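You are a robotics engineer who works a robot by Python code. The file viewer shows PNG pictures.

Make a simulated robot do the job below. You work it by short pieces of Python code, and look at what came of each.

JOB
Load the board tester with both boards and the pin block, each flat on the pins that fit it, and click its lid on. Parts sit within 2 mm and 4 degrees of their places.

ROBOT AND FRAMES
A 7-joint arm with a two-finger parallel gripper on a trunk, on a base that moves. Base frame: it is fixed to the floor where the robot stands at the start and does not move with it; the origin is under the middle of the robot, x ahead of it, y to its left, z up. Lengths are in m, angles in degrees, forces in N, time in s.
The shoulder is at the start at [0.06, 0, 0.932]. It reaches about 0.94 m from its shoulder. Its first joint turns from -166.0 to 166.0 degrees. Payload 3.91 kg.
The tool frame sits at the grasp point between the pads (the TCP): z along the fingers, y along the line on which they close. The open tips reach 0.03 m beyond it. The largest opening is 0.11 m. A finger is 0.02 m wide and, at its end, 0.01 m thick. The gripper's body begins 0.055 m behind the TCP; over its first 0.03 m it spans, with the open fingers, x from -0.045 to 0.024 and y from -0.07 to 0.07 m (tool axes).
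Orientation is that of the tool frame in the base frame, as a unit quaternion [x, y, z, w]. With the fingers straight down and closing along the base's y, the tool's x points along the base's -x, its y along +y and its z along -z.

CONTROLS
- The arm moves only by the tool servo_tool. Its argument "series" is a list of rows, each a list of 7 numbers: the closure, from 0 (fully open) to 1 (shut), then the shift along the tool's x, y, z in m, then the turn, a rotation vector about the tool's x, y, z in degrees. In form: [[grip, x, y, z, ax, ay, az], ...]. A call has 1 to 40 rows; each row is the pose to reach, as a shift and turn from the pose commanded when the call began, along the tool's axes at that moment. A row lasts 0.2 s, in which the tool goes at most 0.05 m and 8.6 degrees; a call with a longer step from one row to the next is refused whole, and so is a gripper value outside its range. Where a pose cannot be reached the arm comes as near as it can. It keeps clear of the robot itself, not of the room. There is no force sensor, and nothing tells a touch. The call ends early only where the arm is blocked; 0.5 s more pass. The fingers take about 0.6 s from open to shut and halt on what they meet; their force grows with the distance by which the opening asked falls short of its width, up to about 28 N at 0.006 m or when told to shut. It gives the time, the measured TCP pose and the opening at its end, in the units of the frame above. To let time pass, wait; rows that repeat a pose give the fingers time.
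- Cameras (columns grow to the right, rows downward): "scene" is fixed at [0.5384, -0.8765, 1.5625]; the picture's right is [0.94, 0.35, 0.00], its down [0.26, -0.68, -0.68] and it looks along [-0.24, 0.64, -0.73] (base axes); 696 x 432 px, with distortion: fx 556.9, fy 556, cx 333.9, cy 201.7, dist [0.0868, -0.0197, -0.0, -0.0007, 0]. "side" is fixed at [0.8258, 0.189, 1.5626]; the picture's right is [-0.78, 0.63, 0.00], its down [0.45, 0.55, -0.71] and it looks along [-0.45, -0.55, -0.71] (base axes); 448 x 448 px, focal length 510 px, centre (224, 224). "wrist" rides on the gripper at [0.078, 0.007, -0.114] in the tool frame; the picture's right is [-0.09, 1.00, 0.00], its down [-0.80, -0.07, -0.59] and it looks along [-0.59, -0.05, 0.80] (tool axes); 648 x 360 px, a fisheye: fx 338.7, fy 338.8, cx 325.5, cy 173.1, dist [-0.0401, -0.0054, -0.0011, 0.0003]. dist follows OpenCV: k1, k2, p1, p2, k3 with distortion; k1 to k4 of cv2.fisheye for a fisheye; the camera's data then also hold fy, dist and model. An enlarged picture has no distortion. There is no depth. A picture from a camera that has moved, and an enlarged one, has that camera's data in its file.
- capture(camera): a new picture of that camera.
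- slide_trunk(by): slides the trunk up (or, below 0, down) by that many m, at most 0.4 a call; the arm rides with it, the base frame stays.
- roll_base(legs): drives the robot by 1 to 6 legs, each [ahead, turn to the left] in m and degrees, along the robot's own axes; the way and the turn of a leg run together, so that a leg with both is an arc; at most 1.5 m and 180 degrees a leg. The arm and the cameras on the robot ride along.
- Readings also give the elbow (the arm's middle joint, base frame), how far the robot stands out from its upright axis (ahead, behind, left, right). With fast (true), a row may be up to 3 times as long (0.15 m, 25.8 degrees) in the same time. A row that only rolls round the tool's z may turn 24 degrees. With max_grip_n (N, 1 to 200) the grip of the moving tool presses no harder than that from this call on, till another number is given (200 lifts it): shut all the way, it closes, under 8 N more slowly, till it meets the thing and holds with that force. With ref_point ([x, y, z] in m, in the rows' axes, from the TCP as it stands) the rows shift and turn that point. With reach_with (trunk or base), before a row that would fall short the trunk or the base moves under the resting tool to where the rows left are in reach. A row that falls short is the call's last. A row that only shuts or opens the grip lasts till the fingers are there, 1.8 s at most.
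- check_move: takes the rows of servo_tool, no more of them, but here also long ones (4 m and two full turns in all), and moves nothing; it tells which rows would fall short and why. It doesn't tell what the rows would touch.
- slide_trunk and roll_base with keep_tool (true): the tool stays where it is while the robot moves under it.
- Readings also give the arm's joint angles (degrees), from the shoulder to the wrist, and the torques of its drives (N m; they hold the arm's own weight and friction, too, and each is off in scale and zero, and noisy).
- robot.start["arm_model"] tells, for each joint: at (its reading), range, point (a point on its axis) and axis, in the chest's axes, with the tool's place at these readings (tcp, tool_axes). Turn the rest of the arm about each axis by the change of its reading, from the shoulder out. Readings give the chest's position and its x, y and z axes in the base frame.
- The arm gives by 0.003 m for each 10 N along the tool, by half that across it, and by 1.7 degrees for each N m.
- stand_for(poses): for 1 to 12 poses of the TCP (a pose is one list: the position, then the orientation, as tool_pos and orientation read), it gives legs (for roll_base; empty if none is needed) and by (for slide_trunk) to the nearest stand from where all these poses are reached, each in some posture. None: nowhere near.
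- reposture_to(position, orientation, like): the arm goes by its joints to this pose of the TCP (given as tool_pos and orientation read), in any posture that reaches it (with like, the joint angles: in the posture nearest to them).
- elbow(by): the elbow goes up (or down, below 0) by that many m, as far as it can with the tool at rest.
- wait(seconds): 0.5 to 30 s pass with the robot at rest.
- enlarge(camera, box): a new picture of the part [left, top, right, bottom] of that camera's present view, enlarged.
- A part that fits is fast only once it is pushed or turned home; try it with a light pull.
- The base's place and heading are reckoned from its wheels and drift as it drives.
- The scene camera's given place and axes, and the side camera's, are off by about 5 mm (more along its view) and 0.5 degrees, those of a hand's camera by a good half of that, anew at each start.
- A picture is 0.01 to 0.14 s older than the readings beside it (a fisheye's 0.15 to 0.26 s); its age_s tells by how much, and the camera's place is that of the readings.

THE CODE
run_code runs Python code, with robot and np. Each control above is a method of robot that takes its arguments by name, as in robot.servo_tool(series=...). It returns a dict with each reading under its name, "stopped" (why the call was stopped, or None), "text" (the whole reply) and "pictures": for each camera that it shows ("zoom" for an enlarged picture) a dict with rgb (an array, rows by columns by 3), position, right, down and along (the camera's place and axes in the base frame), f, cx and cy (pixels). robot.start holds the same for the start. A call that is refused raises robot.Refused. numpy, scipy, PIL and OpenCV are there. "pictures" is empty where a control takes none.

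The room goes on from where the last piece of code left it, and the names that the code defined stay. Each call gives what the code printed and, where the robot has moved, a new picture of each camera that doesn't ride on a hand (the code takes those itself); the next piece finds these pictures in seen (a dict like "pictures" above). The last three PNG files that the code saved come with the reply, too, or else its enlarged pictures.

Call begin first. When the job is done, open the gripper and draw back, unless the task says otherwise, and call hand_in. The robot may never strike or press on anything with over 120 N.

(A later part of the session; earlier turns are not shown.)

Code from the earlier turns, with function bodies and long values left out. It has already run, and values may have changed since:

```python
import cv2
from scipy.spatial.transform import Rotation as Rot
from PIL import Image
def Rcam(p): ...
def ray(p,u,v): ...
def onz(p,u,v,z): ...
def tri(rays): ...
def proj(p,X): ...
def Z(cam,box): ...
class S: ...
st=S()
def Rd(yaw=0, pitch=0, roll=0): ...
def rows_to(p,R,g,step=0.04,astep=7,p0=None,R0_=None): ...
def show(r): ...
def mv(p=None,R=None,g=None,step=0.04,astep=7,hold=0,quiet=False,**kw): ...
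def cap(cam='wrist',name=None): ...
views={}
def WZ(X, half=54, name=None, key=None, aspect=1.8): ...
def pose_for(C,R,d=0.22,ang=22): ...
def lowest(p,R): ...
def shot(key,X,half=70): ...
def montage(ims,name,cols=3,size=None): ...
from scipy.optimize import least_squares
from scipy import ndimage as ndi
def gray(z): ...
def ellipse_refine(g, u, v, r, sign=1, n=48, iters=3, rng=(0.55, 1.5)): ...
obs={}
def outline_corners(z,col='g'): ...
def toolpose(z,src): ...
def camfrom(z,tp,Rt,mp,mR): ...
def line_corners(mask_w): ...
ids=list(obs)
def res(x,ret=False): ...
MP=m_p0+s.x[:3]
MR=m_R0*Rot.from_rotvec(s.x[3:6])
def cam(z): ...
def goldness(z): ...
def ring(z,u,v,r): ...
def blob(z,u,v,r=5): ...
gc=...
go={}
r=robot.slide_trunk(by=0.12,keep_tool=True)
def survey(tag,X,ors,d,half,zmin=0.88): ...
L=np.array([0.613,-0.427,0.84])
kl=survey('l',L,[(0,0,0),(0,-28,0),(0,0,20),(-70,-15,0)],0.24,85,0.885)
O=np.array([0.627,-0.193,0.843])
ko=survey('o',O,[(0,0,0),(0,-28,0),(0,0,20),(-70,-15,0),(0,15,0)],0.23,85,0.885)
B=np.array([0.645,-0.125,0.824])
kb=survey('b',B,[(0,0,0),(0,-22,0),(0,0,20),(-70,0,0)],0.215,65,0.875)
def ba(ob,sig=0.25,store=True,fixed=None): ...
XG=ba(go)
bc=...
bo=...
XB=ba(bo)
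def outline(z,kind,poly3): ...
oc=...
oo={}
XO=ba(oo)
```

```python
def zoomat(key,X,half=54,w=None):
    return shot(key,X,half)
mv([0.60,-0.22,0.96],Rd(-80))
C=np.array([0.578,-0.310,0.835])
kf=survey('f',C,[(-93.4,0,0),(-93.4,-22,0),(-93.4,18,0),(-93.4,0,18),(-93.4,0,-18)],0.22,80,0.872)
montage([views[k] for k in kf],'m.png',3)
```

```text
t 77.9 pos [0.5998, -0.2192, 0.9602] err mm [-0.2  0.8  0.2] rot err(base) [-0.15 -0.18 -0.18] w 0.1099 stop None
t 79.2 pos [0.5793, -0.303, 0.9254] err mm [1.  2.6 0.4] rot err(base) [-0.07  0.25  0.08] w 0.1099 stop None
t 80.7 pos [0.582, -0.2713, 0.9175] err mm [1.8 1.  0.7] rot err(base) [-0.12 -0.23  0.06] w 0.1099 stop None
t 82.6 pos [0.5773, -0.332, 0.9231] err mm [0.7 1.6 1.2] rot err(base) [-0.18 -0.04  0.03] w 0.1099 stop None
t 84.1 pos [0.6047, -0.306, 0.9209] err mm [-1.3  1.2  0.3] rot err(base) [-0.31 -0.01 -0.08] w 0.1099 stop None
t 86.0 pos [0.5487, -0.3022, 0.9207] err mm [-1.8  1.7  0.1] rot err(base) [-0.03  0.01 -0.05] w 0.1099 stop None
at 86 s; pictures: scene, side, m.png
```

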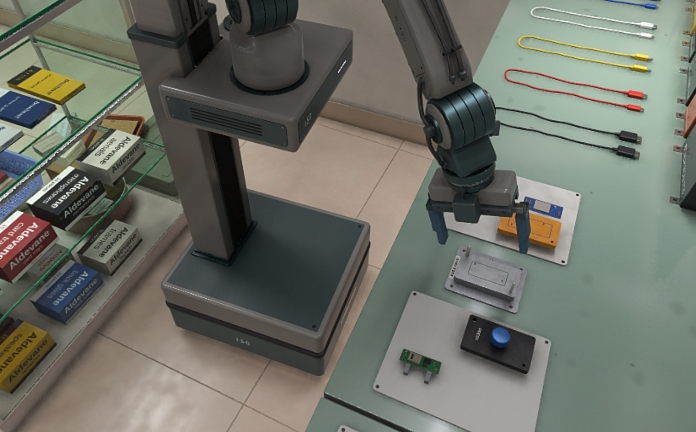

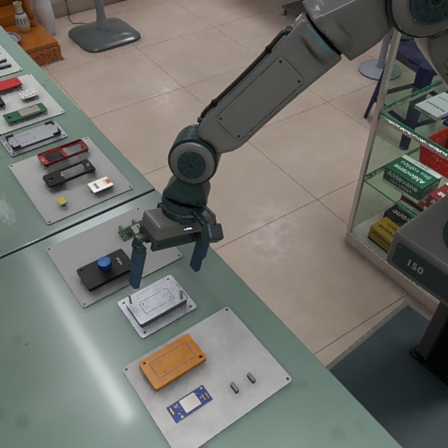

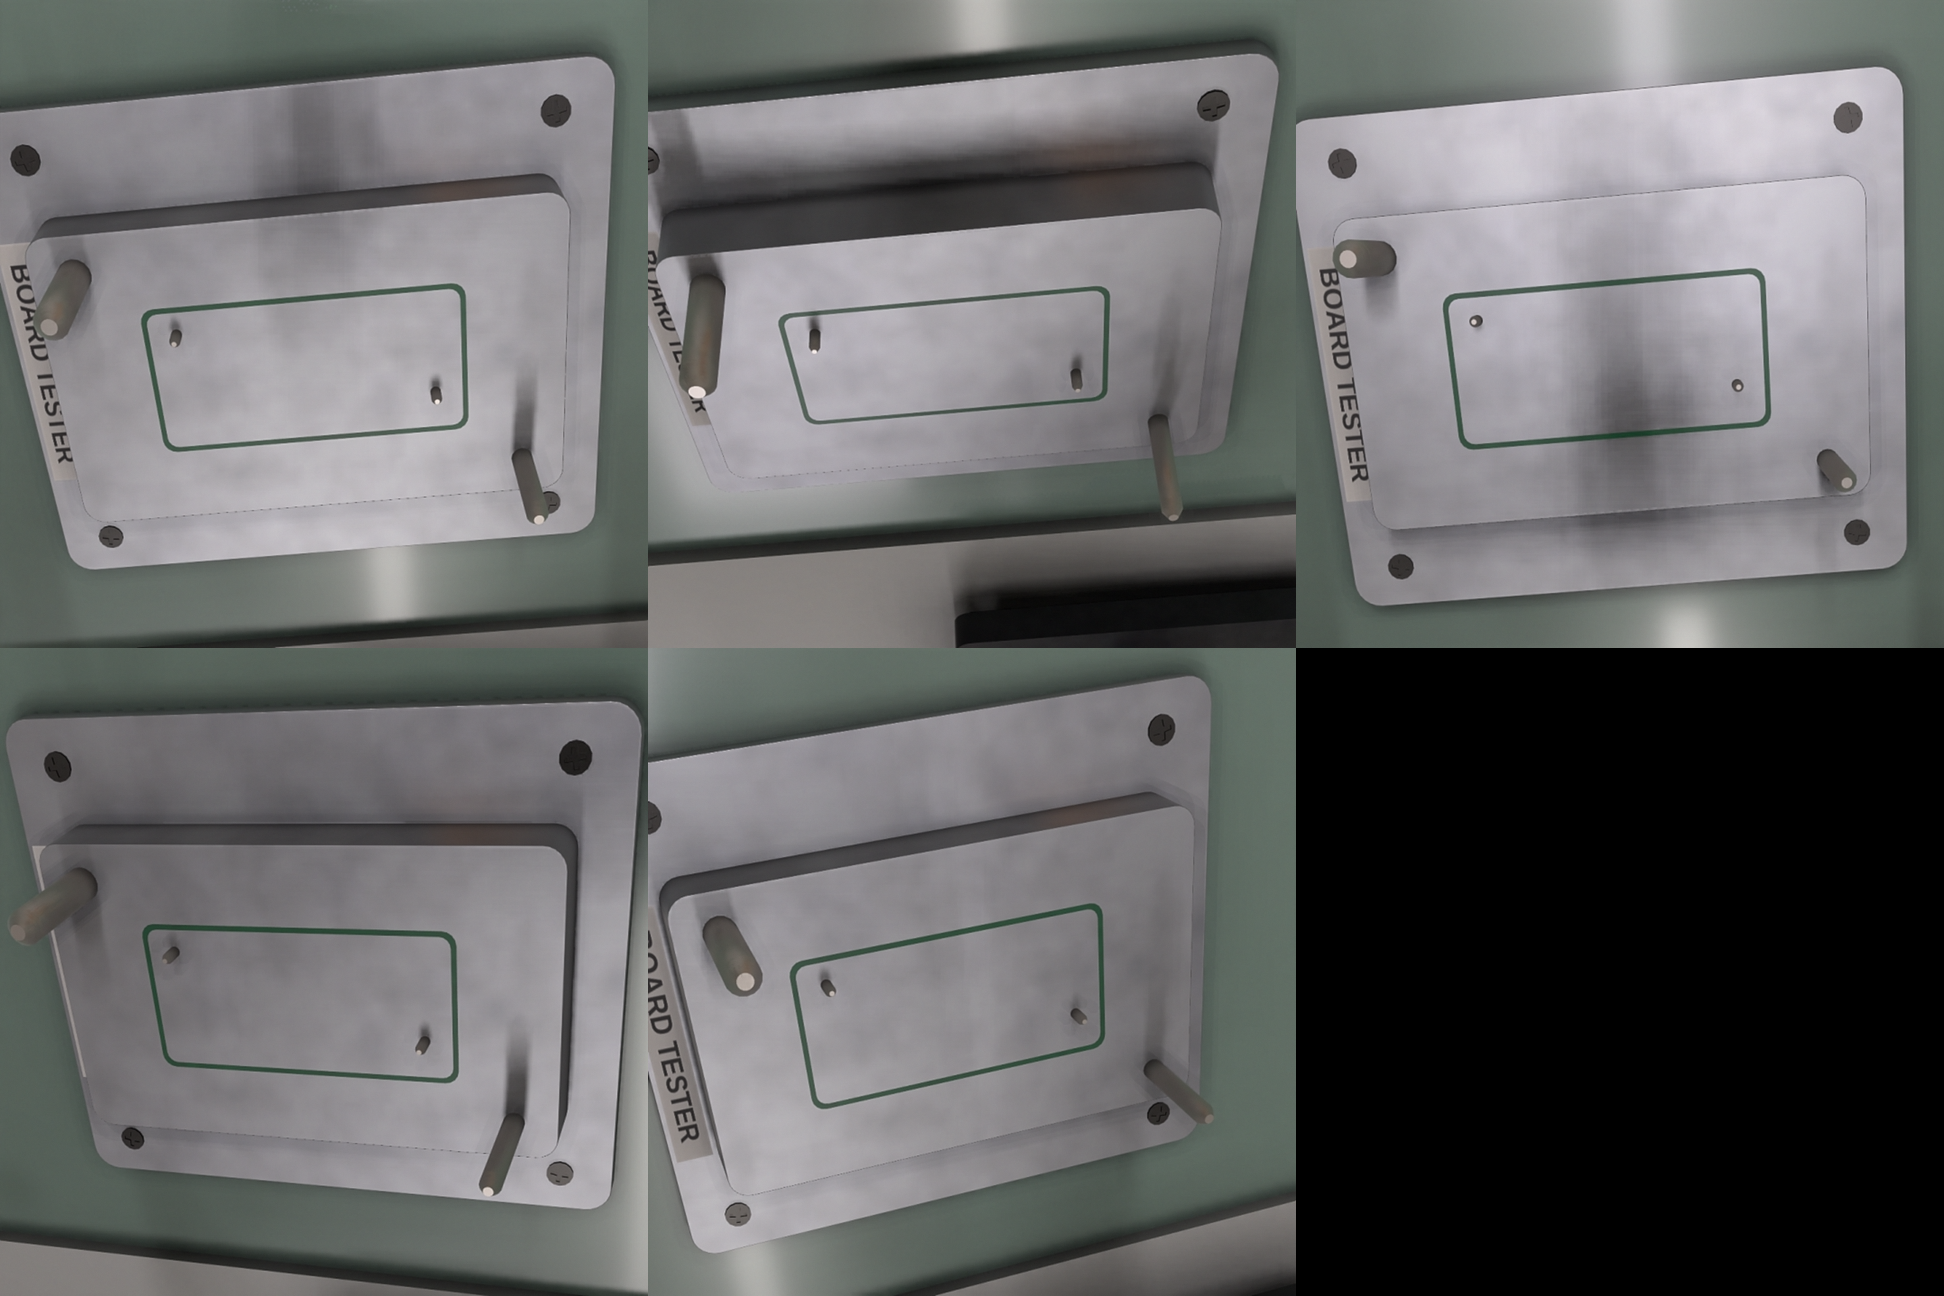

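```python
fpoly=np.array([[0.541,-0.331,0.834],[0.543,-0.286,0.834],[0.617,-0.290,0.834],[0.614,-0.335,0.834]])
fc={'f0':dict(sB=(25,160),sC=(555,110),sA=(110,537),tb=(48,327),ts=(539,519),t2=(437,401)),
'f1':dict(sC=(1213,105),tb=(696,392),t1=(815,351)),
'f2':dict(sB=(1342,163),sC=(1847,117),sA=(1400,566),sD=(1856,532),tb=(1347,259),ts=(1846,482),t1=(1473,321),t2=(1738,386)),
'f3':dict(sB=(57,766),sC=(575,757),sA=(132,1138),sD=(560,1173),ts=(488,1191),t2=(419,1052)),
'f4':dict(sC=(1161,729),sA=(737,1214),tb=(745,981),t1=(831,993))}
def bright(z,u,v,r):
    g=gray(z)
    for it in range(5):
        Y,X=np.mgrid[int(v)-r-1:int(v)+r+3,int(u)-r-1:int(u)+r+3]; m=(X-u)**2+(Y-v)**2<=r*r
        W=g[Y,X]; W=np.clip(W-(0.7*W[m].max()+0.3*W[m].min()),0,None)*m; u=(W*X).sum()/W.sum(); v=(W*Y).sum()/W.sum()
    return np.array([u,v])
fo={}
for k,cl in fc.items():
    z=views[k]; fo[k]=outline(z,'g',fpoly)
    for n,(u,v) in cl.items():
        u%=648;v%=648
        if n[0]=='s': fo[k][n]=ellipse_refine(gray(z),u,v,13,1)[0]
        elif n=='tb': fo[k][n]=ellipse_refine(gray(z),u,v,8,-1)[0]
        elif n=='ts': fo[k][n]=bright(z,u,v,5)
        else: fo[k][n]=bright(z,u,v,3)
allo={**{'cal%d'%i:obs[i] for i in ids if len(obs[i])>=3},**fo}
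XF=ba(allo); 
for k,v in XF.items(): print(k,v)
print('pins',np.linalg.norm(XF['t1']-XF['t2']),'posts',np.linalg.norm(XF['tb']-XF['ts']))
ex=(XF['oC']-XF['oB']+XF['oD']-XF['oA']); print('yaw',np.degrees(np.arctan2(ex[1],ex[0])),np.linalg.norm(ex)/2,np.linalg.norm(XF['oB']-XF['oA']))
for k in fo: print(k,(views[k]['E'][:3]*1000).round(2),np.degrees(views[k]['E'][3:]).round(2))
def crop(z,uv,h=24,s=8,marks=()):
    u,v=uv; M=np.array([[s,0,-(u-h)*s],[0,s,-(v-h)*s]],float)
    im=cv2.warpAffine(z['rgb'],M,(2*h*s,2*h*s),flags=cv2.INTER_CUBIC)
    for m in marks: cv2.drawMarker(im,(int(round((m[0]-u+h)*s)),int(round((m[1]-v+h)*s))),(255,0,0),cv2.MARKER_CROSS,10,1)
    return im
ims=[]
for k in('f1','f2','f4'):
    for n in('t1','t2','ts','tb'):
        q=cam(views[k]); m=proj(q,np.array([XF[n],np.r_[XF[n][:2],XF['oA'][2]]])); ims.append(crop(views[k],m[0],24,7,m))
montage(ims,'m.png',4)
```

```text
rms 0.057 max 0.19 E max mm 1.6
oA [ 0.549  -0.3219  0.8343]
oB [ 0.5506 -0.2949  0.8343]
oC [ 0.6076 -0.2983  0.8342]
oD [ 0.606  -0.3254  0.8342]
sA [ 0.53   -0.3454  0.8226]
sB [ 0.5345 -0.2693  0.8225]
sC [ 0.6266 -0.2749  0.8224]
sD [ 0.622  -0.3509  0.8224]
t1 [ 0.5558 -0.2997  0.8389]
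t2 [ 0.601  -0.3175  0.8388]
tb [ 0.5406 -0.2868  0.8583]
ts [ 0.6161 -0.3335  0.8582]
pins 0.0485156136546024 posts 0.08884462149504015
yaw -3.446304288499417 0.05714701752306987 0.027062599631101896
f0 [0.94 0.08 1.  ] [-0.01 -0.16 -0.08]
f1 [-1.56  0.42  0.22] [-0.    0.02  0.06]
f2 [-0.71 -0.48 -0.02] [ 0.02 -0.05  0.06]
f3 [ 0.71 -0.06 -0.81] [-0.05  0.02  0.06]
f4 [-0.13 -1.3  -0.19] [ 0.02 -0.05  0.05]
at 86 s; pictures: m.png
```

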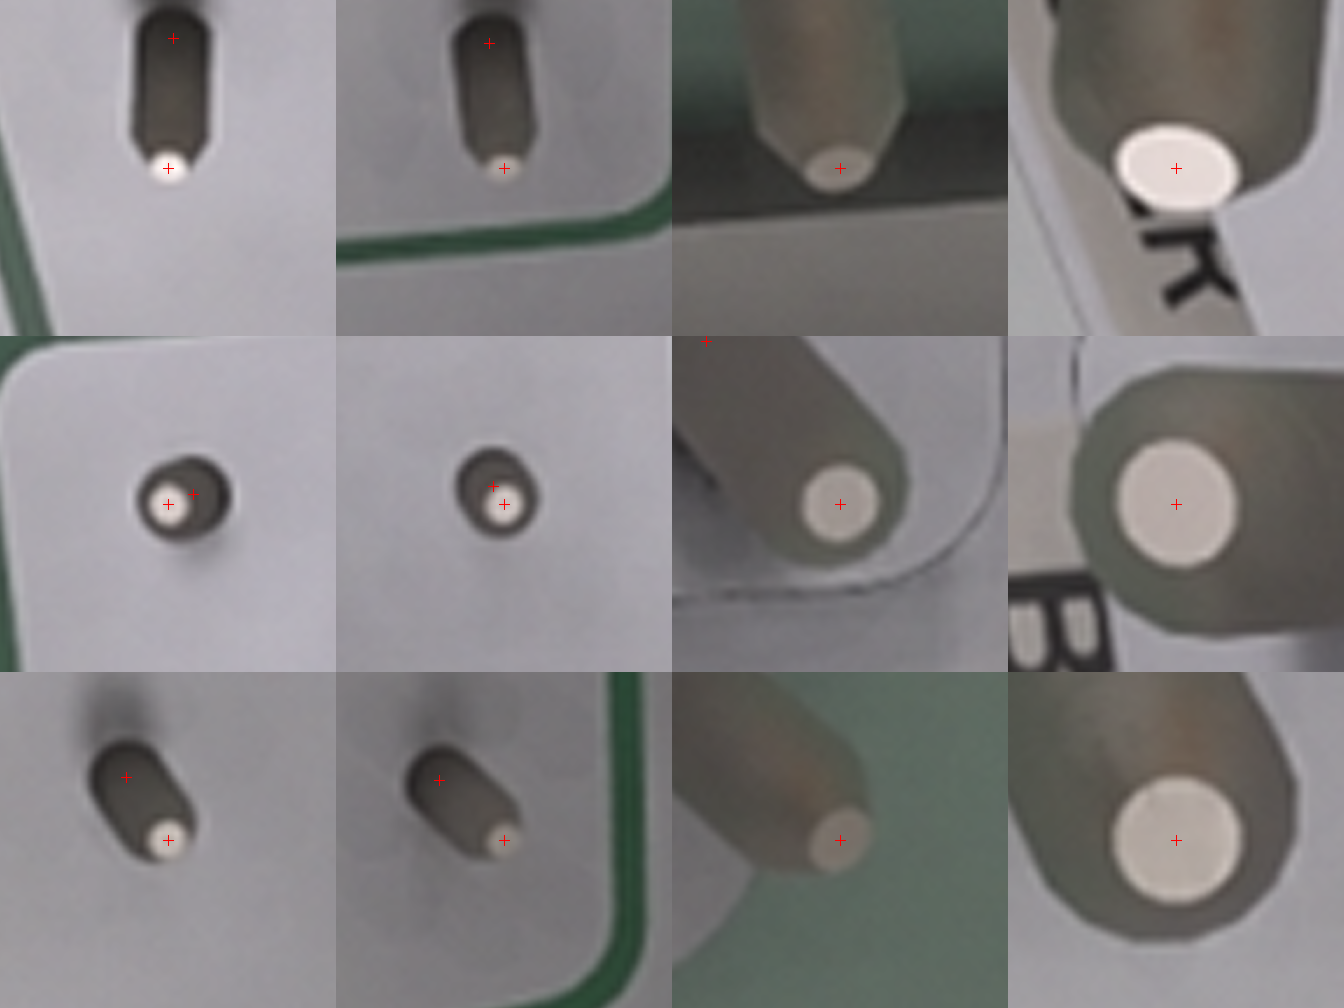

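```python
mv([0.56,-0.31,0.95],Rd(-90))
def toolcam(z): return camfrom(z,np.zeros(3),Rot.identity(),MP,MR)
def ushot(key,u,v,half):
    u=int(round(u));v=int(round(v)); v=max(v,half)
    z=dict(robot.enlarge(camera='wrist',box=[u-half,v-half,u+half,v+half])['pictures']['zoom'])
    z['tp']=np.array(st.r['tool_pos']); z['tq']=np.array(st.r['orientation']); z['cp']=st.p.copy(); z['cq']=st.R.as_quat(); z['w']=st.r['grip_width']
    views[key]=z; return z
ims=[]
for g in (0.35,0.55,0.8,0.95):
    r=mv(g=g,hold=3); z=ushot('fing%g'%g,318,125,90); 
    wd=r['grip_width']/2
    im=z['rgb'].copy()
    for sy in(-1,1):
        for X in [(0.01,sy*wd,0.03),(-0.01,sy*wd,0.03),(0.01,sy*(wd+0.01),0.03),(0.01,sy*wd,0.0),(-0.01,sy*wd,0.0)]:
            u,v=proj(toolcam(z),np.array(X))[0]; cv2.drawMarker(im,(int(round(u)),int(round(v))),(255,0,0),cv2.MARKER_CROSS,7,1)
    ims.append(np.clip((im/255.)**0.6*255,0,255).astype(np.uint8))
montage(ims,'m.png',2)
```

```text
t 87.1 pos [0.5589, -0.3106, 0.9505] err mm [-1.1 -0.6  0.5] rot err(base) [0.16 0.   0.16] w 0.1099 stop None
t 88.2 pos [0.5585, -0.3106, 0.9503] err mm [-1.5 -0.6  0.3] rot err(base) [-0.    0.16  0.08] w 0.0718 stop None
t 89.4 pos [0.5585, -0.3107, 0.9502] err mm [-1.5 -0.7  0.2] rot err(base) [-0.    0.16  0.08] w 0.0501 stop None
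t 90.6 pos [0.5586, -0.3107, 0.9501] err mm [-1.4 -0.7  0.1] rot err(base) [-0.    0.16  0.08] w 0.0223 stop None
t 91.8 pos [0.5587, -0.3107, 0.95] err mm [-1.3 -0.7  0. ] rot err(base) [0.08 0.08 0.08] w 0.0062 stop None
at 92 s; pictures: scene, side, m.png
```

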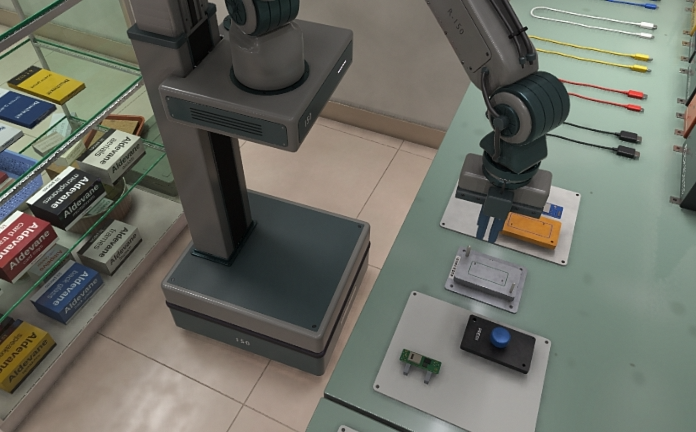

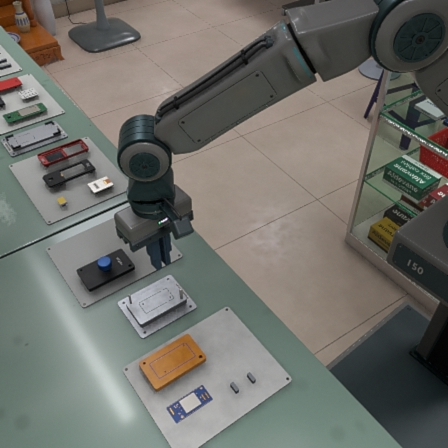

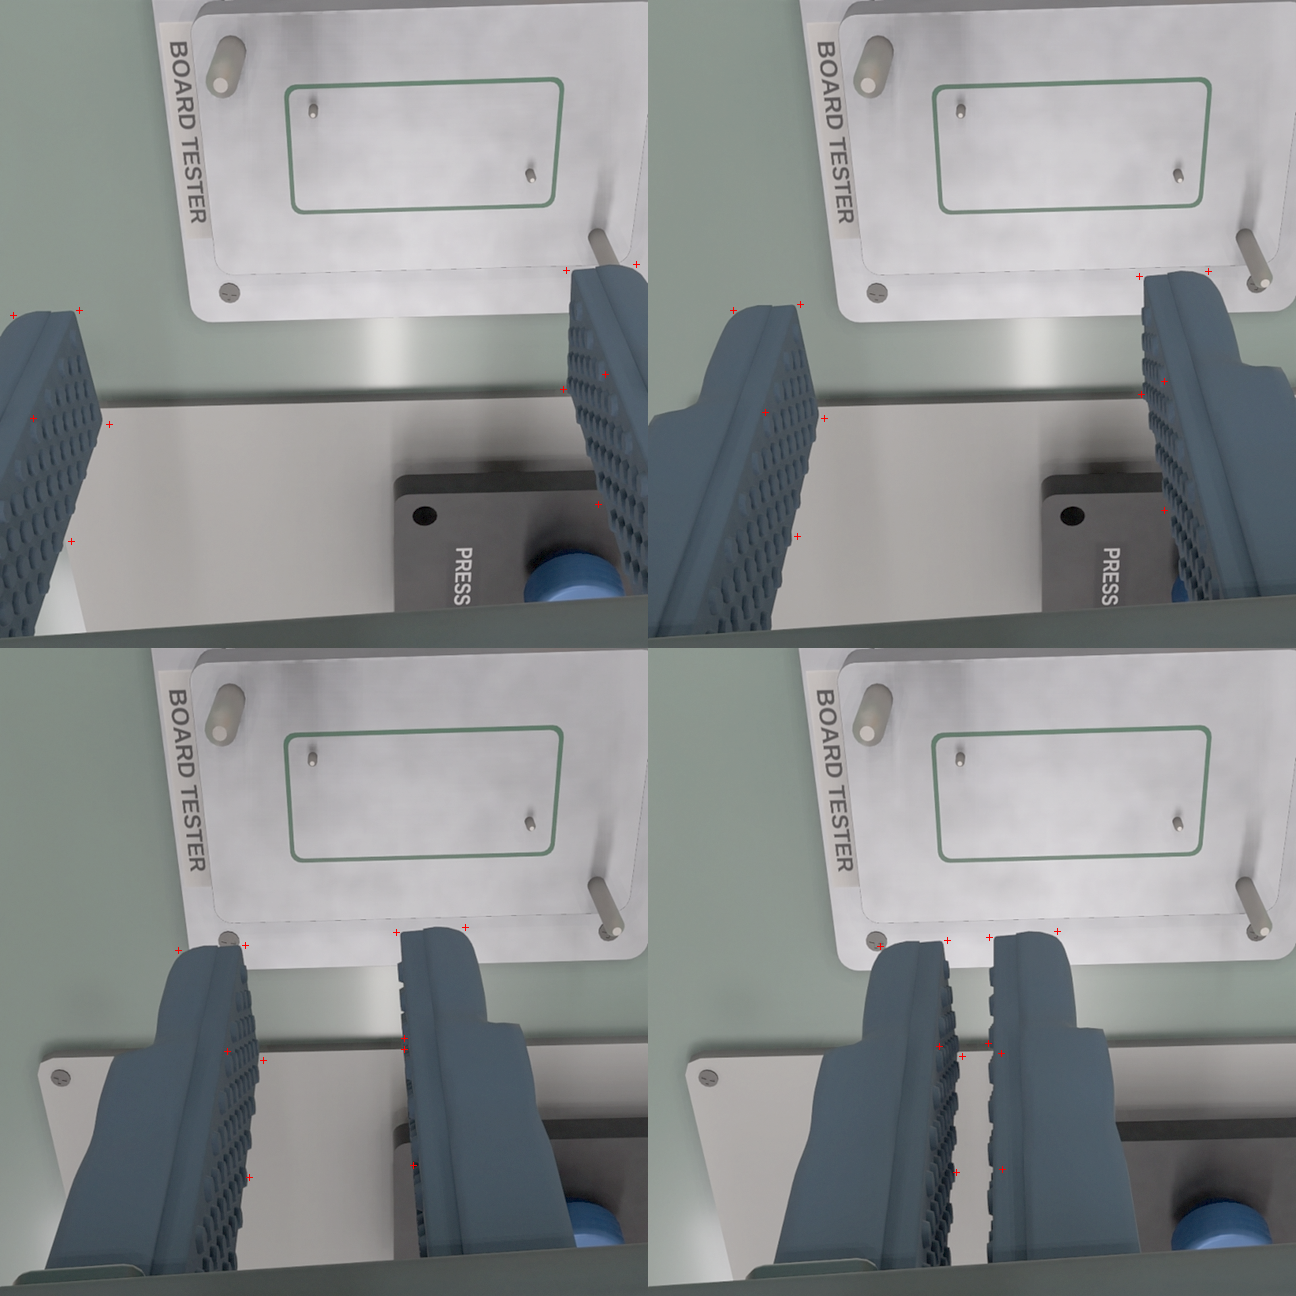

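```python
def pnp_tool(z,ob,model,sig=0.15,rs=0.08,ps=0.002):
    X=np.array([model[n] for n in ob]); U=np.array(list(ob.values())); Rt=Rot.from_quat(z['tq'])
    def res(e):
        q=camfrom(z,z['tp']+e[:3],Rot.from_rotvec(e[3:])*Rt,MP,MR)
        return np.r_[(proj(q,X)-U).ravel()/sig,e[:3]/ps,e[3:]/np.radians(rs)]
    s=least_squares(res,np.zeros(6),x_scale=1e-3,loss='soft_l1',f_scale=2); z['E']=s.x
    return z['tp']+s.x[:3],Rot.from_rotvec(s.x[3:])*Rt,np.sqrt(np.mean(s.fun[:-6]**2))*sig
mv([0.578,-0.305,0.925],Rd(-93.45),g=0.3,hold=2)
def loc():
    z=shot('tmp',C,80); return pnp_tool(z,outline(z,'g',fpoly),XF)
p0,_,e=loc(); c0=st.p.copy(); m0=np.array(st.r['tool_pos'])
for d in [(0,0,0),(.3,0,0),(.3,0,0),(-.3,0,0),(-.3,0,0),(0,.3,0),(0,.3,0),(0,-.6,0),(0,0,-1),(0,0,-1),(0,0,-3),(0,0,-3),(0,0,8)]:
    mv(st.p+np.array(d)/1000,hold=2,quiet=True); p,R_,e=loc()
    print(d,'cmd',((st.p-c0)*1000).round(2),'vis',((p-p0)*1000).round(2),'meas',((np.array(st.r['tool_pos'])-m0)*1000).round(2),round(e,3),(R_*st.R.inv()).as_rotvec(degrees=True).round(2))
```

```text
t 92.7 pos [0.5778, -0.3053, 0.9247] err mm [-0.2 -0.3 -0.3] rot err(base) [0.09 0.24 0.21] w 0.0769 stop None
(0, 0, 0) cmd [0. 0. 0.] vis [ 0.08  0.   -0.25] meas [-0.3  0.1  0.5] 0.033 [0.02 0.15 0.15]
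(0.3, 0, 0) cmd [0.3 0.  0. ] vis [ 0.11  0.02 -0.26] meas [-0.3  0.1  0.5] 0.036 [0.01 0.15 0.16]
(0.3, 0, 0) cmd [0.6 0.  0. ] vis [ 0.14 -0.05  0.56] meas [-0.1  1.3  0.5] 0.031 [0.01 0.16 0.15]
(-0.3, 0, 0) cmd [0.3 0.  0. ] vis [ 0.1  -0.03  0.5 ] meas [-0.1  1.3  0.5] 0.033 [0.01 0.14 0.16]
(-0.3, 0, 0) cmd [0. 0. 0.] vis [-0.09  0.91  0.61] meas [-0.7  0.9  1.1] 0.022 [0.01 0.16 0.16]
(0, 0.3, 0) cmd [0.  0.3 0. ] vis [-0.09  0.88  0.59] meas [-0.7  0.9  1.1] 0.034 [0.01 0.17 0.16]
(0, 0.3, 0) cmd [0.  0.6 0. ] vis [-0.13  0.9   0.58] meas [-0.7  0.9  1.1] 0.017 [0.01 0.16 0.17]
(0, -0.6, 0) cmd [0. 0. 0.] vis [-0.11  0.89  0.59] meas [-0.7  0.9  1.1] 0.022 [0.01 0.16 0.16]
(0, 0, -1) cmd [ 0.  0. -1.] vis [-0.08  0.78 -0.84] meas [-0.1  1.1 -0.3] 0.037 [0.02 0.17 0.15]
(0, 0, -1) cmd [ 0.  0. -2.] vis [-0.07  0.72 -2.05] meas [-0.3  0.6 -1.8] 0.027 [0.02 0.15 0.16]
(0, 0, -3) cmd [ 0.  0. -5.] vis [ 0.07  0.74 -4.37] meas [-1.1  1.  -3.4] 0.039 [0.02 0.16 0.17]
(0, 0, -3) cmd [ 0.  0. -8.] vis [ 0.04  0.67 -8.19] meas [-0.8  1.5 -6.6] 0.048 [0.02 0.18 0.16]
(0, 0, 8) cmd [0. 0. 0.] vis [1.11 0.93 0.95] meas [0.3 1.1 1.1] 0.04 [0.   0.11 0.14]
at 102 s; pictures: scene, side, 229_zoom.png, 232_zoom.png, 235_zoom.png
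```

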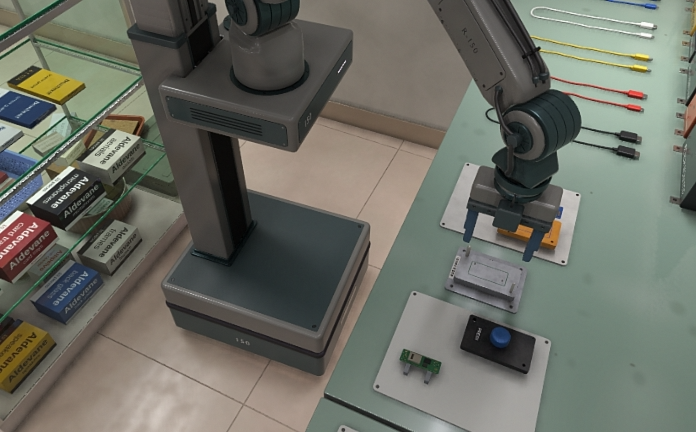

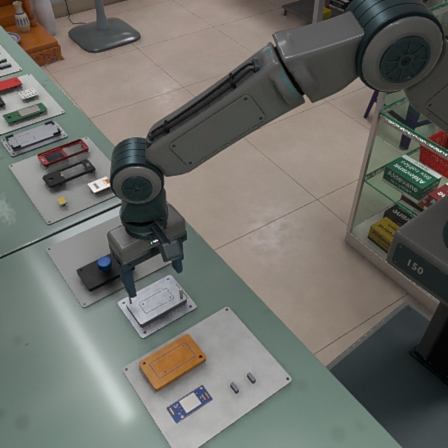

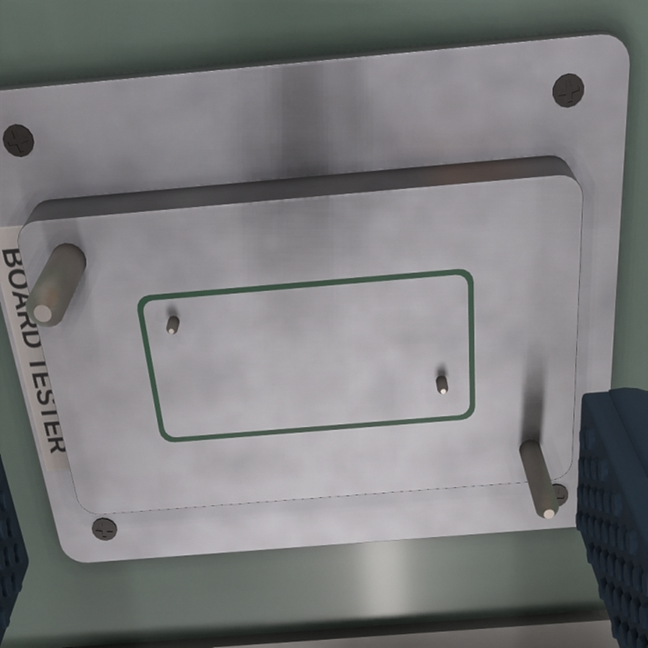

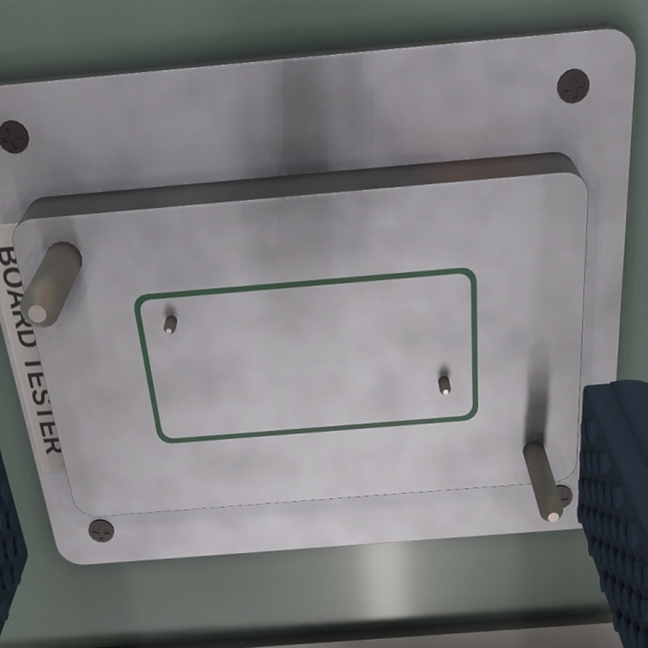

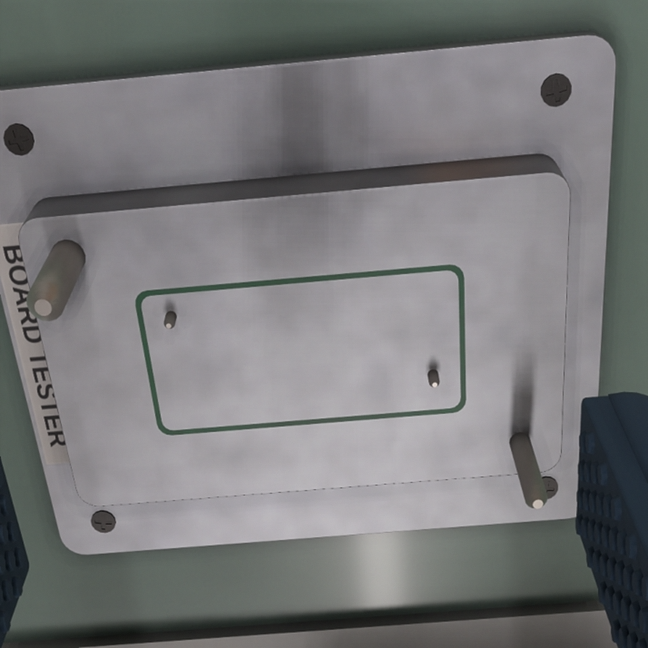

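```python
class T:
    def __init__(s,p,R): s.p=np.array(p,float); s.R=R
    def __mul__(s,o): return T(s.p+s.R.apply(o.p),s.R*o.R)
    def inv(s): return T(-s.R.inv().apply(s.p),s.R.inv())
    def __call__(s,X): return s.R.apply(X)+s.p
    def __repr__(s): return 'T(%s mm, %s deg)'%((s.p*1000).round(2),s.R.as_euler('xyz',degrees=True).round(2))
def frame(X,pre):
    A,B_,C_,D=[X[pre+k] for k in 'ABCD']; c=(A+B_+C_+D)/4
    ex=(C_-B_+D-A); ex/=np.linalg.norm(ex); ey=(B_-A+C_-D); ey-=ex*(ey@ex); ey/=np.linalg.norm(ey)
    Tw=T(c,Rot.from_matrix(np.c_[ex,ey,np.cross(ex,ey)])); return Tw,{k:Tw.inv()(v) for k,v in X.items()}
TF,MF=frame(XF,'o'); TG,MG=frame(XG,'p'); TB,MB=frame(XB,'p'); TO,MO=frame(XO,'o')
for t,m in((TF,MF),(TG,MG),(TB,MB),(TO,MO)): print(t,{k:(v*1000).round(2).tolist() for k,v in m.items()})
kG=np.linalg.norm(MF['t1']-MF['t2'])/np.linalg.norm(MG['h1']-MG['h2']); MG={k:v*kG*[1,1,0] for k,v in MG.items()}
def findring(z,q,Tp,Xl,win=35,r_in=0.0013,r_out=0.0021):
    g=goldness(z); c=proj(q,Tp(Xl))[0]
    J=(proj(q,Tp(Xl+np.array([[1e-3,0,0],[0,1e-3,0]])))-c).T/1e-3; Ji=np.linalg.inv(J)
    h=int(np.abs(J).sum(1).max()*r_out*1.35)+1; Y,X=np.mgrid[-h:h+1,-h:h+1]; rr=np.hypot(*(np.tensordot(Ji,np.array([X,Y]),1)))
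    pos=((rr>r_in*1.05)&(rr<r_out*0.95)).astype(np.float32); neg=((rr<r_in*0.8)|((rr>r_out*1.07)&(rr<r_out*1.3))).astype(np.float32)
    K=pos/pos.sum()-neg/neg.sum(); resp=cv2.filter2D(g.astype(np.float32),-1,K.astype(np.float32))
    Y,X=np.mgrid[:g.shape[0],:g.shape[1]]; resp[(X-c[0])**2+(Y-c[1])**2>win**2]=-1e3
    v,u=np.unravel_index(resp.argmax(),resp.shape)
    uv,ab,e=ring(z,u,v,np.sqrt(abs(np.linalg.det(J)))*r_out)
    return uv,resp.max(),e
def fitpose(q,T0,X,U,rs=5.,ps=0.02,sig=0.2):
    def res(e):
        t=T(T0.p+e[:3],T0.R*Rot.from_rotvec(e[3:])); return np.r_[(proj(q,t(X))-U).ravel()/sig,e[:3]/ps,e[3:]/np.radians(rs)]
    s=least_squares(res,np.zeros(6),x_scale=1e-3,loss='soft_l1',f_scale=1.5); e=s.x
    return T(T0.p+e[:3],T0.R*Rot.from_rotvec(e[3:])),np.median(np.abs(s.fun[:-6]))*sig
def track_board(z,q,Tp,M,npad,win=35):
    H=np.array([M['h1'],M['h2']]); rr=[findring(z,q,Tp,h,win) for h in H]; U=np.array([r[0] for r in rr])
    t,_=fitpose(q,Tp,H,U,rs=np.array([0.3,0.3,5]))
    P=np.array([M[a]+(M[b]-M[a])*f for a,b in(('pA','pD'),('pB','pC')) for f in np.linspace(0,1,npad)])
    for it in range(3):
        UV=proj(q,t(P)); rad=max(3,int(round(np.linalg.norm(UV[1]-UV[0])*0.42))); XX=[*H,*H];UU=[*U,*U]
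        for X,uv in zip(P,UV):
            if not(10<uv[0]<636 and 10<uv[1]<636): continue
            with np.errstate(all='ignore'):
                try: b=blob(z,*uv,rad)
                except Exception: continue
            if np.linalg.norm(b-uv)<(4,2,1)[it]: XX.append(X);UU.append(b)
        t,e=fitpose(q,t,np.array(XX),np.array(UU))
    return t,dict(e=round(e,3),n=len(XX)-4,ring=[round(float(r[1])) for r in rr],rres=np.abs(proj(q,t(H))-U).max().round(2))
for k in go: print(k,*track_board(views[k],cam(views[k]),TG,MG,31))
for k in bo: print(k,*track_board(views[k],cam(views[k]),TB,MB,37))
```

```text
T([ 578.31 -310.13  834.26] mm, [-0.05  0.09 -3.45] deg) {'oA': [-28.57, -13.53, 0.0], 'oB': [-28.58, 13.53, -0.0], 'oC': [28.57, 13.53, 0.0], 'oD': [28.57, -13.53, -0.0], 'sA': [-46.11, -38.08, -11.8], 'sB': [-46.12, 38.09, -11.8], 'sC': [46.12, 38.1, -11.78], 'sD': [46.12, -38.09, -11.8], 't1': [-23.06, 9.04, 4.63], 't2': [23.07, -6.01, 4.61], 'tb': [-39.11, 21.04, 23.99], 'ts': [39.12, -21.07, 24.01]}
T([ 516.73 -488.68  828.51] mm, [-23.13   0.24  -1.32] deg) {'h1': [-23.08, 9.03, -0.04], 'h2': [23.09, -6.02, -0.01], 'pA': [-24.1, -12.13, -0.0], 'pB': [-24.1, 12.13, 0.0], 'pC': [24.11, 12.14, -0.0], 'pD': [24.1, -12.14, 0.0]}
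T([ 642.01 -124.86  823.56] mm, [-0.1   0.14 -4.16] deg) {'h1': [-27.95, -11.05, -0.02], 'h2': [20.31, 11.05, -0.02], 'pA': [-28.95, -14.15, 0.0], 'pB': [-28.96, 14.15, -0.0], 'pC': [28.95, 14.17, 0.0], 'pD': [28.96, -14.17, -0.0]}
T([ 623.76 -192.13  843.57] mm, [ 0.02  0.02 -3.43] deg) {'Hb': [-38.66, 20.79, -0.03], 'Hs': [38.63, -20.79, -0.03], 'oA': [-33.18, -15.35, -0.0], 'oB': [-33.19, 15.35, 0.0], 'oC': [33.18, 15.35, -0.0], 'oD': [33.18, -15.35, 0.0]}
g1 T([ 516.63 -488.66  828.61] mm, [-23.15   0.22  -1.3 ] deg) {'e': np.float64(0.024), 'n': 62, 'ring': [59, 54], 'rres': np.float64(0.13)}
g2 T([ 516.66 -488.62  828.65] mm, [-23.11   0.2   -1.32] deg) {'e': np.float64(0.03), 'n': 62, 'ring': [38, 58], 'rres': np.float64(0.08)}
g5 T([ 516.69 -488.59  828.71] mm, [-23.2    0.3   -1.34] deg) {'e': np.float64(0.048), 'n': 62, 'ring': [46, 65], 'rres': np.float64(0.05)}
g0 T([ 516.66 -488.66  828.66] mm, [-23.06   0.25  -1.32] deg) {'e': np.float64(0.029), 'n': 62, 'ring': [49, 54], 'rres': np.float64(0.12)}
b0 T([ 642.02 -124.86  823.5 ] mm, [-0.11  0.1  -4.15] deg) {'e': np.float64(0.025), 'n': 74, 'ring': [102, 79], 'rres': np.float64(0.05)}
b1 T([ 642.01 -124.86  823.55] mm, [-0.1   0.15 -4.17] deg) {'e': np.float64(0.02), 'n': 74, 'ring': [88, 90], 'rres': np.float64(0.07)}
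b2 T([ 642.04 -124.89  823.47] mm, [-0.14  0.07 -4.15] deg) {'e': np.float64(0.023), 'n': 74, 'ring': [82, 63], 'rres': np.float64(0.05)}
b3 T([ 642.01 -124.84  823.6 ] mm, [-0.14  0.18 -4.18] deg) {'e': np.float64(0.028), 'n': 74, 'ring': [106, 82], 'rres': np.float64(0.08)}
at 102 s; pictures: none, as the robot has not moved
```

```python
k_=1/1.0026
MF={k:v*k_ for k,v in MF.items()}; MG={k:v*k_ for k,v in MG.items()}
kO=np.linalg.norm(MF['tb']-MF['ts'])/np.linalg.norm(MO['Hb']-MO['Hs']); MO={k:v*kO*[1,1,0] for k,v in MO.items()}
MB={k:v*(0.028/0.02796)*[1,1,0] for k,v in MB.items()}
print({k:(v*1000).round(2).tolist() for k,v in MO.items()})
ks=list(allo)
def res(x):
    mp=MP+x[:3]; mR=MR*Rot.from_rotvec(x[3:6]); tf=T(TF.p+x[6:9],TF.R*Rot.from_rotvec(x[9:12])); E=x[12:].reshape(-1,6); out=[]
    for e,k in zip(E,ks):
        z=views[k]; q=camfrom(z,z['tp']+e[:3],Rot.from_rotvec(e[3:])*Rot.from_quat(z['tq']),mp,mR)
        out+=list((proj(q,tf(np.array([MF[n] for n in allo[k]])))-np.array(list(allo[k].values()))).ravel()/0.1)
    return np.r_[out,E[:,:3].ravel()/0.00055,E[:,3:].ravel()/np.radians(0.06)]
s=least_squares(res,np.zeros(12+6*len(ks)),x_scale=1e-3); print(s.x[:3]*1000,np.degrees(s.x[3:6]),s.x[6:9]*1000,np.degrees(s.x[9:12]))
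print(np.sqrt(np.diag(np.linalg.inv(s.jac.T@s.jac)))[:12]*1000)
MP=MP+s.x[:3]; MR=MR*Rot.from_rotvec(s.x[3:6]); TF=T(TF.p+s.x[6:9],TF.R*Rot.from_rotvec(s.x[9:12])); XF={k:TF(v) for k,v in MF.items()}; print(MP,TF)
# finger check: tip corners from 4 openings
for g in (0.35,0.55,0.8,0.95):
    z=views['fing%g'%g]; print(g,z['w'],proj(toolcam(z),np.array([[0.01,-z['w']/2,0.03],[0.01,z['w']/2,0.03]])).round(1).tolist())
def rawcam(z): 
    z=dict(z); z.pop('E',None); return cam(z)
for k in go: print(k,track_board(views[k],rawcam(views[k]),TG,MG,31)[0])
for k in bo: print(k,track_board(views[k],rawcam(views[k]),TB,MB,37)[0])
for k in oo: print(k,fitpose(rawcam(views[k]),TO,np.array([MO[n] for n in oo[k]]),np.array(list(oo[k].values())),rs=0.2)[0])
```

```text
{'Hb': [-39.04, 20.99, -0.0], 'Hs': [39.0, -20.99, -0.0], 'oA': [-33.5, -15.5, -0.0], 'oB': [-33.51, 15.5, 0.0], 'oC': [33.5, 15.49, -0.0], 'oD': [33.51, -15.49, 0.0]}
[-0.4592 -0.0136 -0.2738] [ 0.021  -0.0025  0.0608] [0.1178 0.0587 0.7945] [ 0.027   0.0044 -0.046 ]
[0.1749 0.2017 0.6001 0.358  0.7681 0.9792 0.168  0.1679 0.5994 0.3507 0.3585 1.1934]
[ 0.0807  0.0106 -0.1192] T([ 578.43 -310.07  835.05] mm, [-0.02  0.09 -3.49] deg)
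0.35 0.0718 [[78.9, 307.1], [566.0, 266.6]]
0.55 0.0501 [[151.1, 301.1], [491.0, 272.9]]
0.8 0.0223 [[244.4, 293.4], [395.7, 280.8]]
0.95 0.0062 [[298.8, 288.8], [340.8, 285.3]]
g1 T([ 516.38 -488.01  829.02] mm, [-23.09   0.25  -1.27] deg)
g2 T([ 516.55 -488.67  829.8 ] mm, [-23.09   0.17  -1.41] deg)
g5 T([ 517.33 -488.05  829.56] mm, [-23.16   0.3   -1.34] deg)
g0 T([ 516.7  -489.14  829.46] mm, [-23.02   0.27  -1.43] deg)
b0 T([ 642.96 -124.14  823.2 ] mm, [-0.07  0.12 -4.09] deg)
b1 T([ 642.79 -125.52  823.56] mm, [-0.04  0.2  -4.26] deg)
b2 T([ 643.14 -126.1   823.02] mm, [-0.13  0.03 -4.22] deg)
b3 T([ 641.82 -124.86  823.14] mm, [-0.1   0.17 -4.26] deg)
o0 T([ 625.61 -191.85  841.88] mm, [ 0.    0.1  -3.45] deg)
o1 T([ 625.46 -192.68  842.43] mm, [ 0.07 -0.11 -3.53] deg)
o2 T([ 625.49 -192.78  842.87] mm, [-0.04  0.01 -3.55] deg)
o3 T([ 624.81 -192.81  841.32] mm, [ 0.12  0.17 -3.38] deg)
at 102 s; pictures: none, as the robot has not moved
```

```python
TG=T([0.5167,-0.4885,0.8295],TG.R); TB=T([0.6427,-0.1251,0.8232],Rot.from_euler('z',-4.2,degrees=True)); TO=T([0.6253,-0.1925,0.8421],Rot.from_euler('z',-3.48,degrees=True))
Rg=Rd(-90)   # tool orientation in a part's frame: closing along the part's x
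def grasp_T(Tpart,dy,depth,Rl=Rg,dx=0):
    return Tpart*T([dx,dy,0.03-depth],Rl)
Tgr=grasp_T(TG,-0.003,0.0028); print(Tgr.p)
hov=Tgr*T([0,0,-0.03],Rot.identity())
mv([0.53,-0.44,0.95],Rd(-91),g=0.36)
print(robot.check_move(series=rows_to(Tgr.p,Tgr.R,0.36))['text'])
r=mv(hov.p,hov.R,step=0.02,hold=2); print(r['joint angles'])
def Tmeas(): return T(st.r['tool_pos'],Rot.from_quat(st.r['orientation']))
def tshot(key,Xt,half):
    w=robot.start['pictures']['wrist']; q=camfrom(w,np.zeros(3),Rot.identity(),MP,MR); u,v=proj(q,np.array(Xt))[0]
    return ushot(key,u,v,half)
def see_board(Tt,M,npad,half=80,win=35,key='tmp'):
    z=tshot(key,Tt.p,half); t,info=track_board(z,toolcam(z),Tt,M,npad,win); return t,info,z
t,info,z=see_board(Tmeas().inv()*TG,MG,31,90); print(t,info, 'want',hov.inv()*TG, 'world',Tmeas()*t)
Image.fromarray(z['rgb']).save('z1.png')
```

```text
[ 0.517  -0.4806  0.8557]
t 103.0 pos [0.5314, -0.4381, 0.9503] err mm [1.4 1.9 0.3] rot err(base) [-0.16  0.    0.19] w 0.0699 stop None
every row is in reach
t 104.5 pos [0.5183, -0.4679, 0.8827] err mm [ 0.9  0.9 -0.6] rot err(base) [-0.12  0.04 -0.15] w 0.0699 stop None
[28.7, 50.5, -18.5, 81.8, -7.3, 35.2, 57.9]
T([ 2.94 -0.52 58.09] mm, [179.86   0.46  90.07] deg) {'e': np.float64(0.028), 'n': 62, 'ring': [36, 71], 'rres': np.float64(0.1)} want T([ 3.   0.  57.2] mm, [-180.    0.   90.] deg) world T([ 517.   -488.11  828.18] mm, [-23.4   -0.17  -1.34] deg)
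at 104 s; pictures: scene, side, z1.png
```

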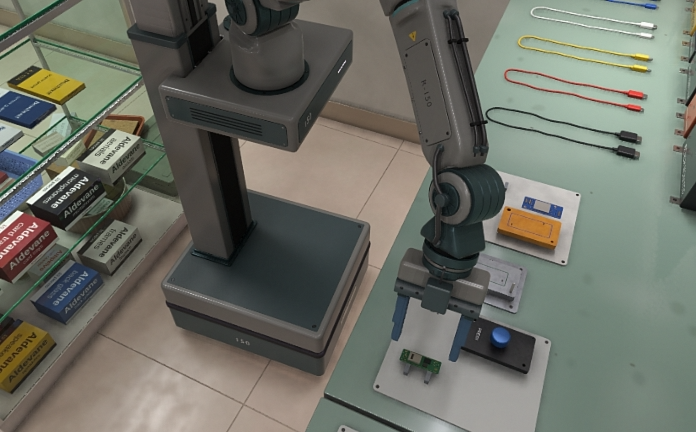

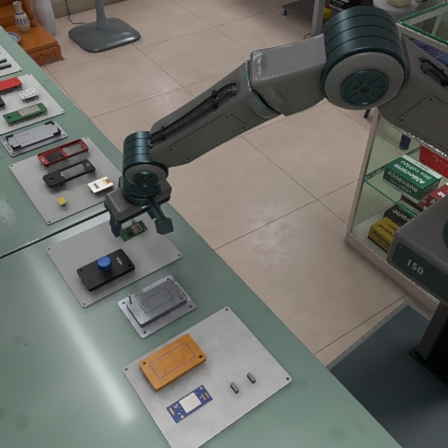

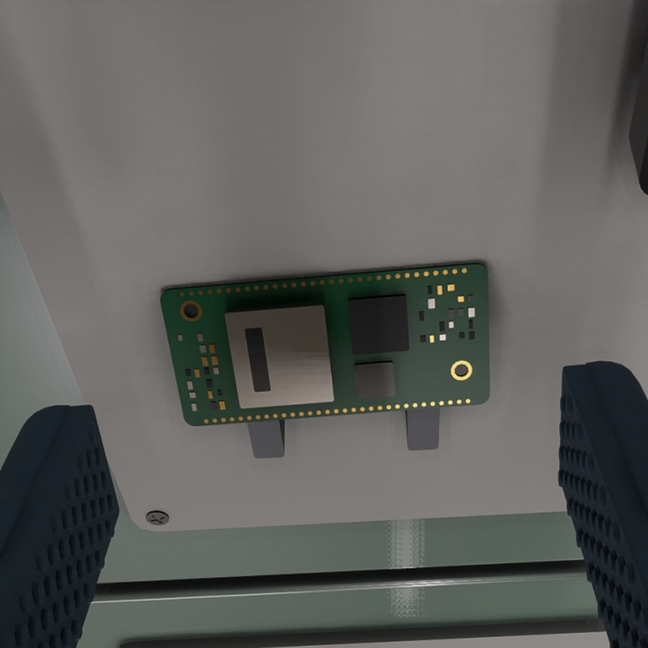

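```python
def Tcmd(): return T(st.p,st.R)
def nudge(D,rot=True,**kw):
    if not rot: D=T(D.p,Rot.identity())
    n=Tcmd()*D; return mv(n.p,n.R,**kw)
Td=Tgr.inv()*TG
def approach(t,Td,backs,M,npad,half=80):
    for back in backs:
        Tw=T([0,0,back],Rot.identity())*Td
        D=t*Tw.inv(); nudge(D,step=0.006,hold=1,quiet=True)
        t,info,z=see_board(Tw,M,npad,half); print(back,t,info)
    return t,z
t,z=approach(t,Td,[0.008,0.002,0.0],MG,31)
print('want',Td); Image.fromarray(z['rgb']).save('z1.png')
s_=Z('scene',[385,320,465,390]); Image.fromarray(s_['rgb']).save('z2.png')
```

```text
0.008 T([ 1.69  0.27 35.68] mm, [-179.75   -0.32   89.79] deg) {'e': np.float64(0.047), 'n': 62, 'ring': [45, 79], 'rres': np.float64(0.1)}
0.002 T([ 2.91  1.04 29.51] mm, [179.92   0.34  90.1 ] deg) {'e': np.float64(0.042), 'n': 62, 'ring': [48, 83], 'rres': np.float64(0.1)}
0.0 T([ 3.41  0.67 28.48] mm, [179.99   0.26  90.07] deg) {'e': np.float64(0.059), 'n': 62, 'ring': [50, 78], 'rres': np.float64(0.09)}
want T([ 3.   0.  27.2] mm, [-180.    0.   90.] deg)
at 107 s; pictures: scene, side, z1.png, z2.png
```

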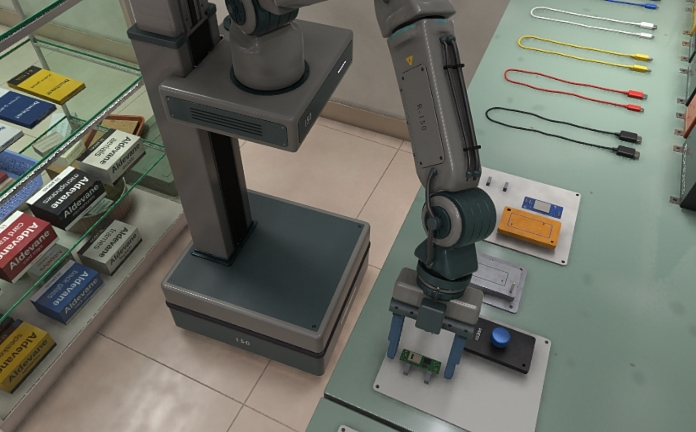

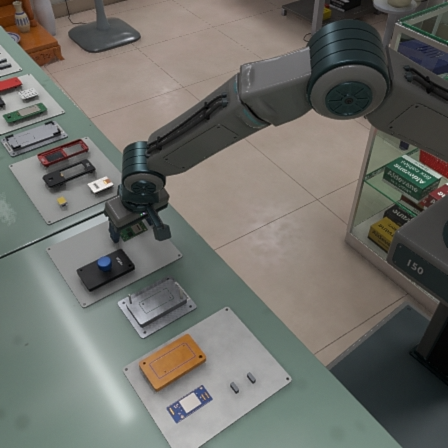

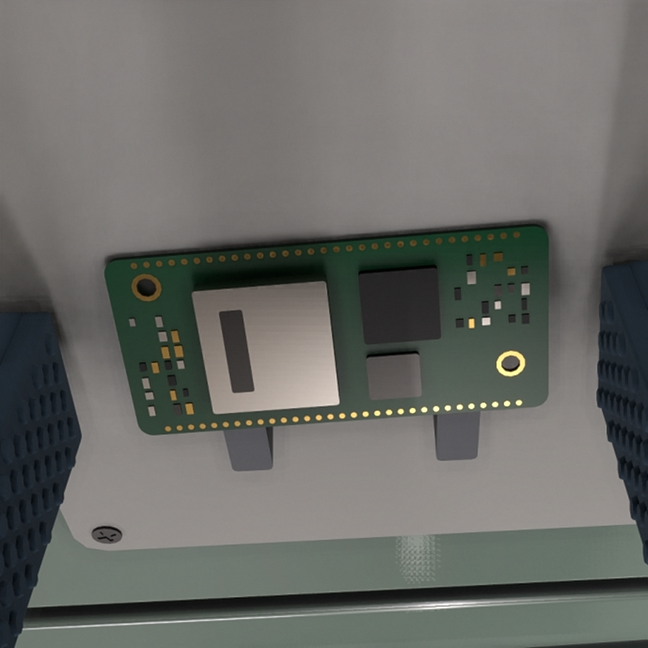

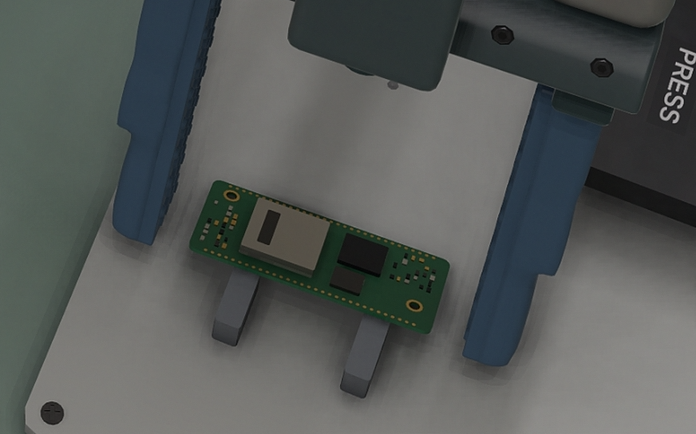

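```python
nudge(t*Td.inv(),rot=False,g=0.43,hold=2); t,info,z=see_board(Td,MG,31); print(t,info)
Image.fromarray(z['rgb']).save('z1.png')
```

```text
t 107.9 pos [0.517, -0.4816, 0.8554] err mm [-1.   1.1  2. ] rot err(base) [0.09 0.17 0.18] w 0.0631 stop None
T([ 2.86  0.14 27.3 ] mm, [179.79  -0.14  90.36] deg) {'e': np.float64(0.044), 'n': 62, 'ring': [45, 83], 'rres': np.float64(0.11)}
at 108 s; pictures: scene, side, z1.png
```

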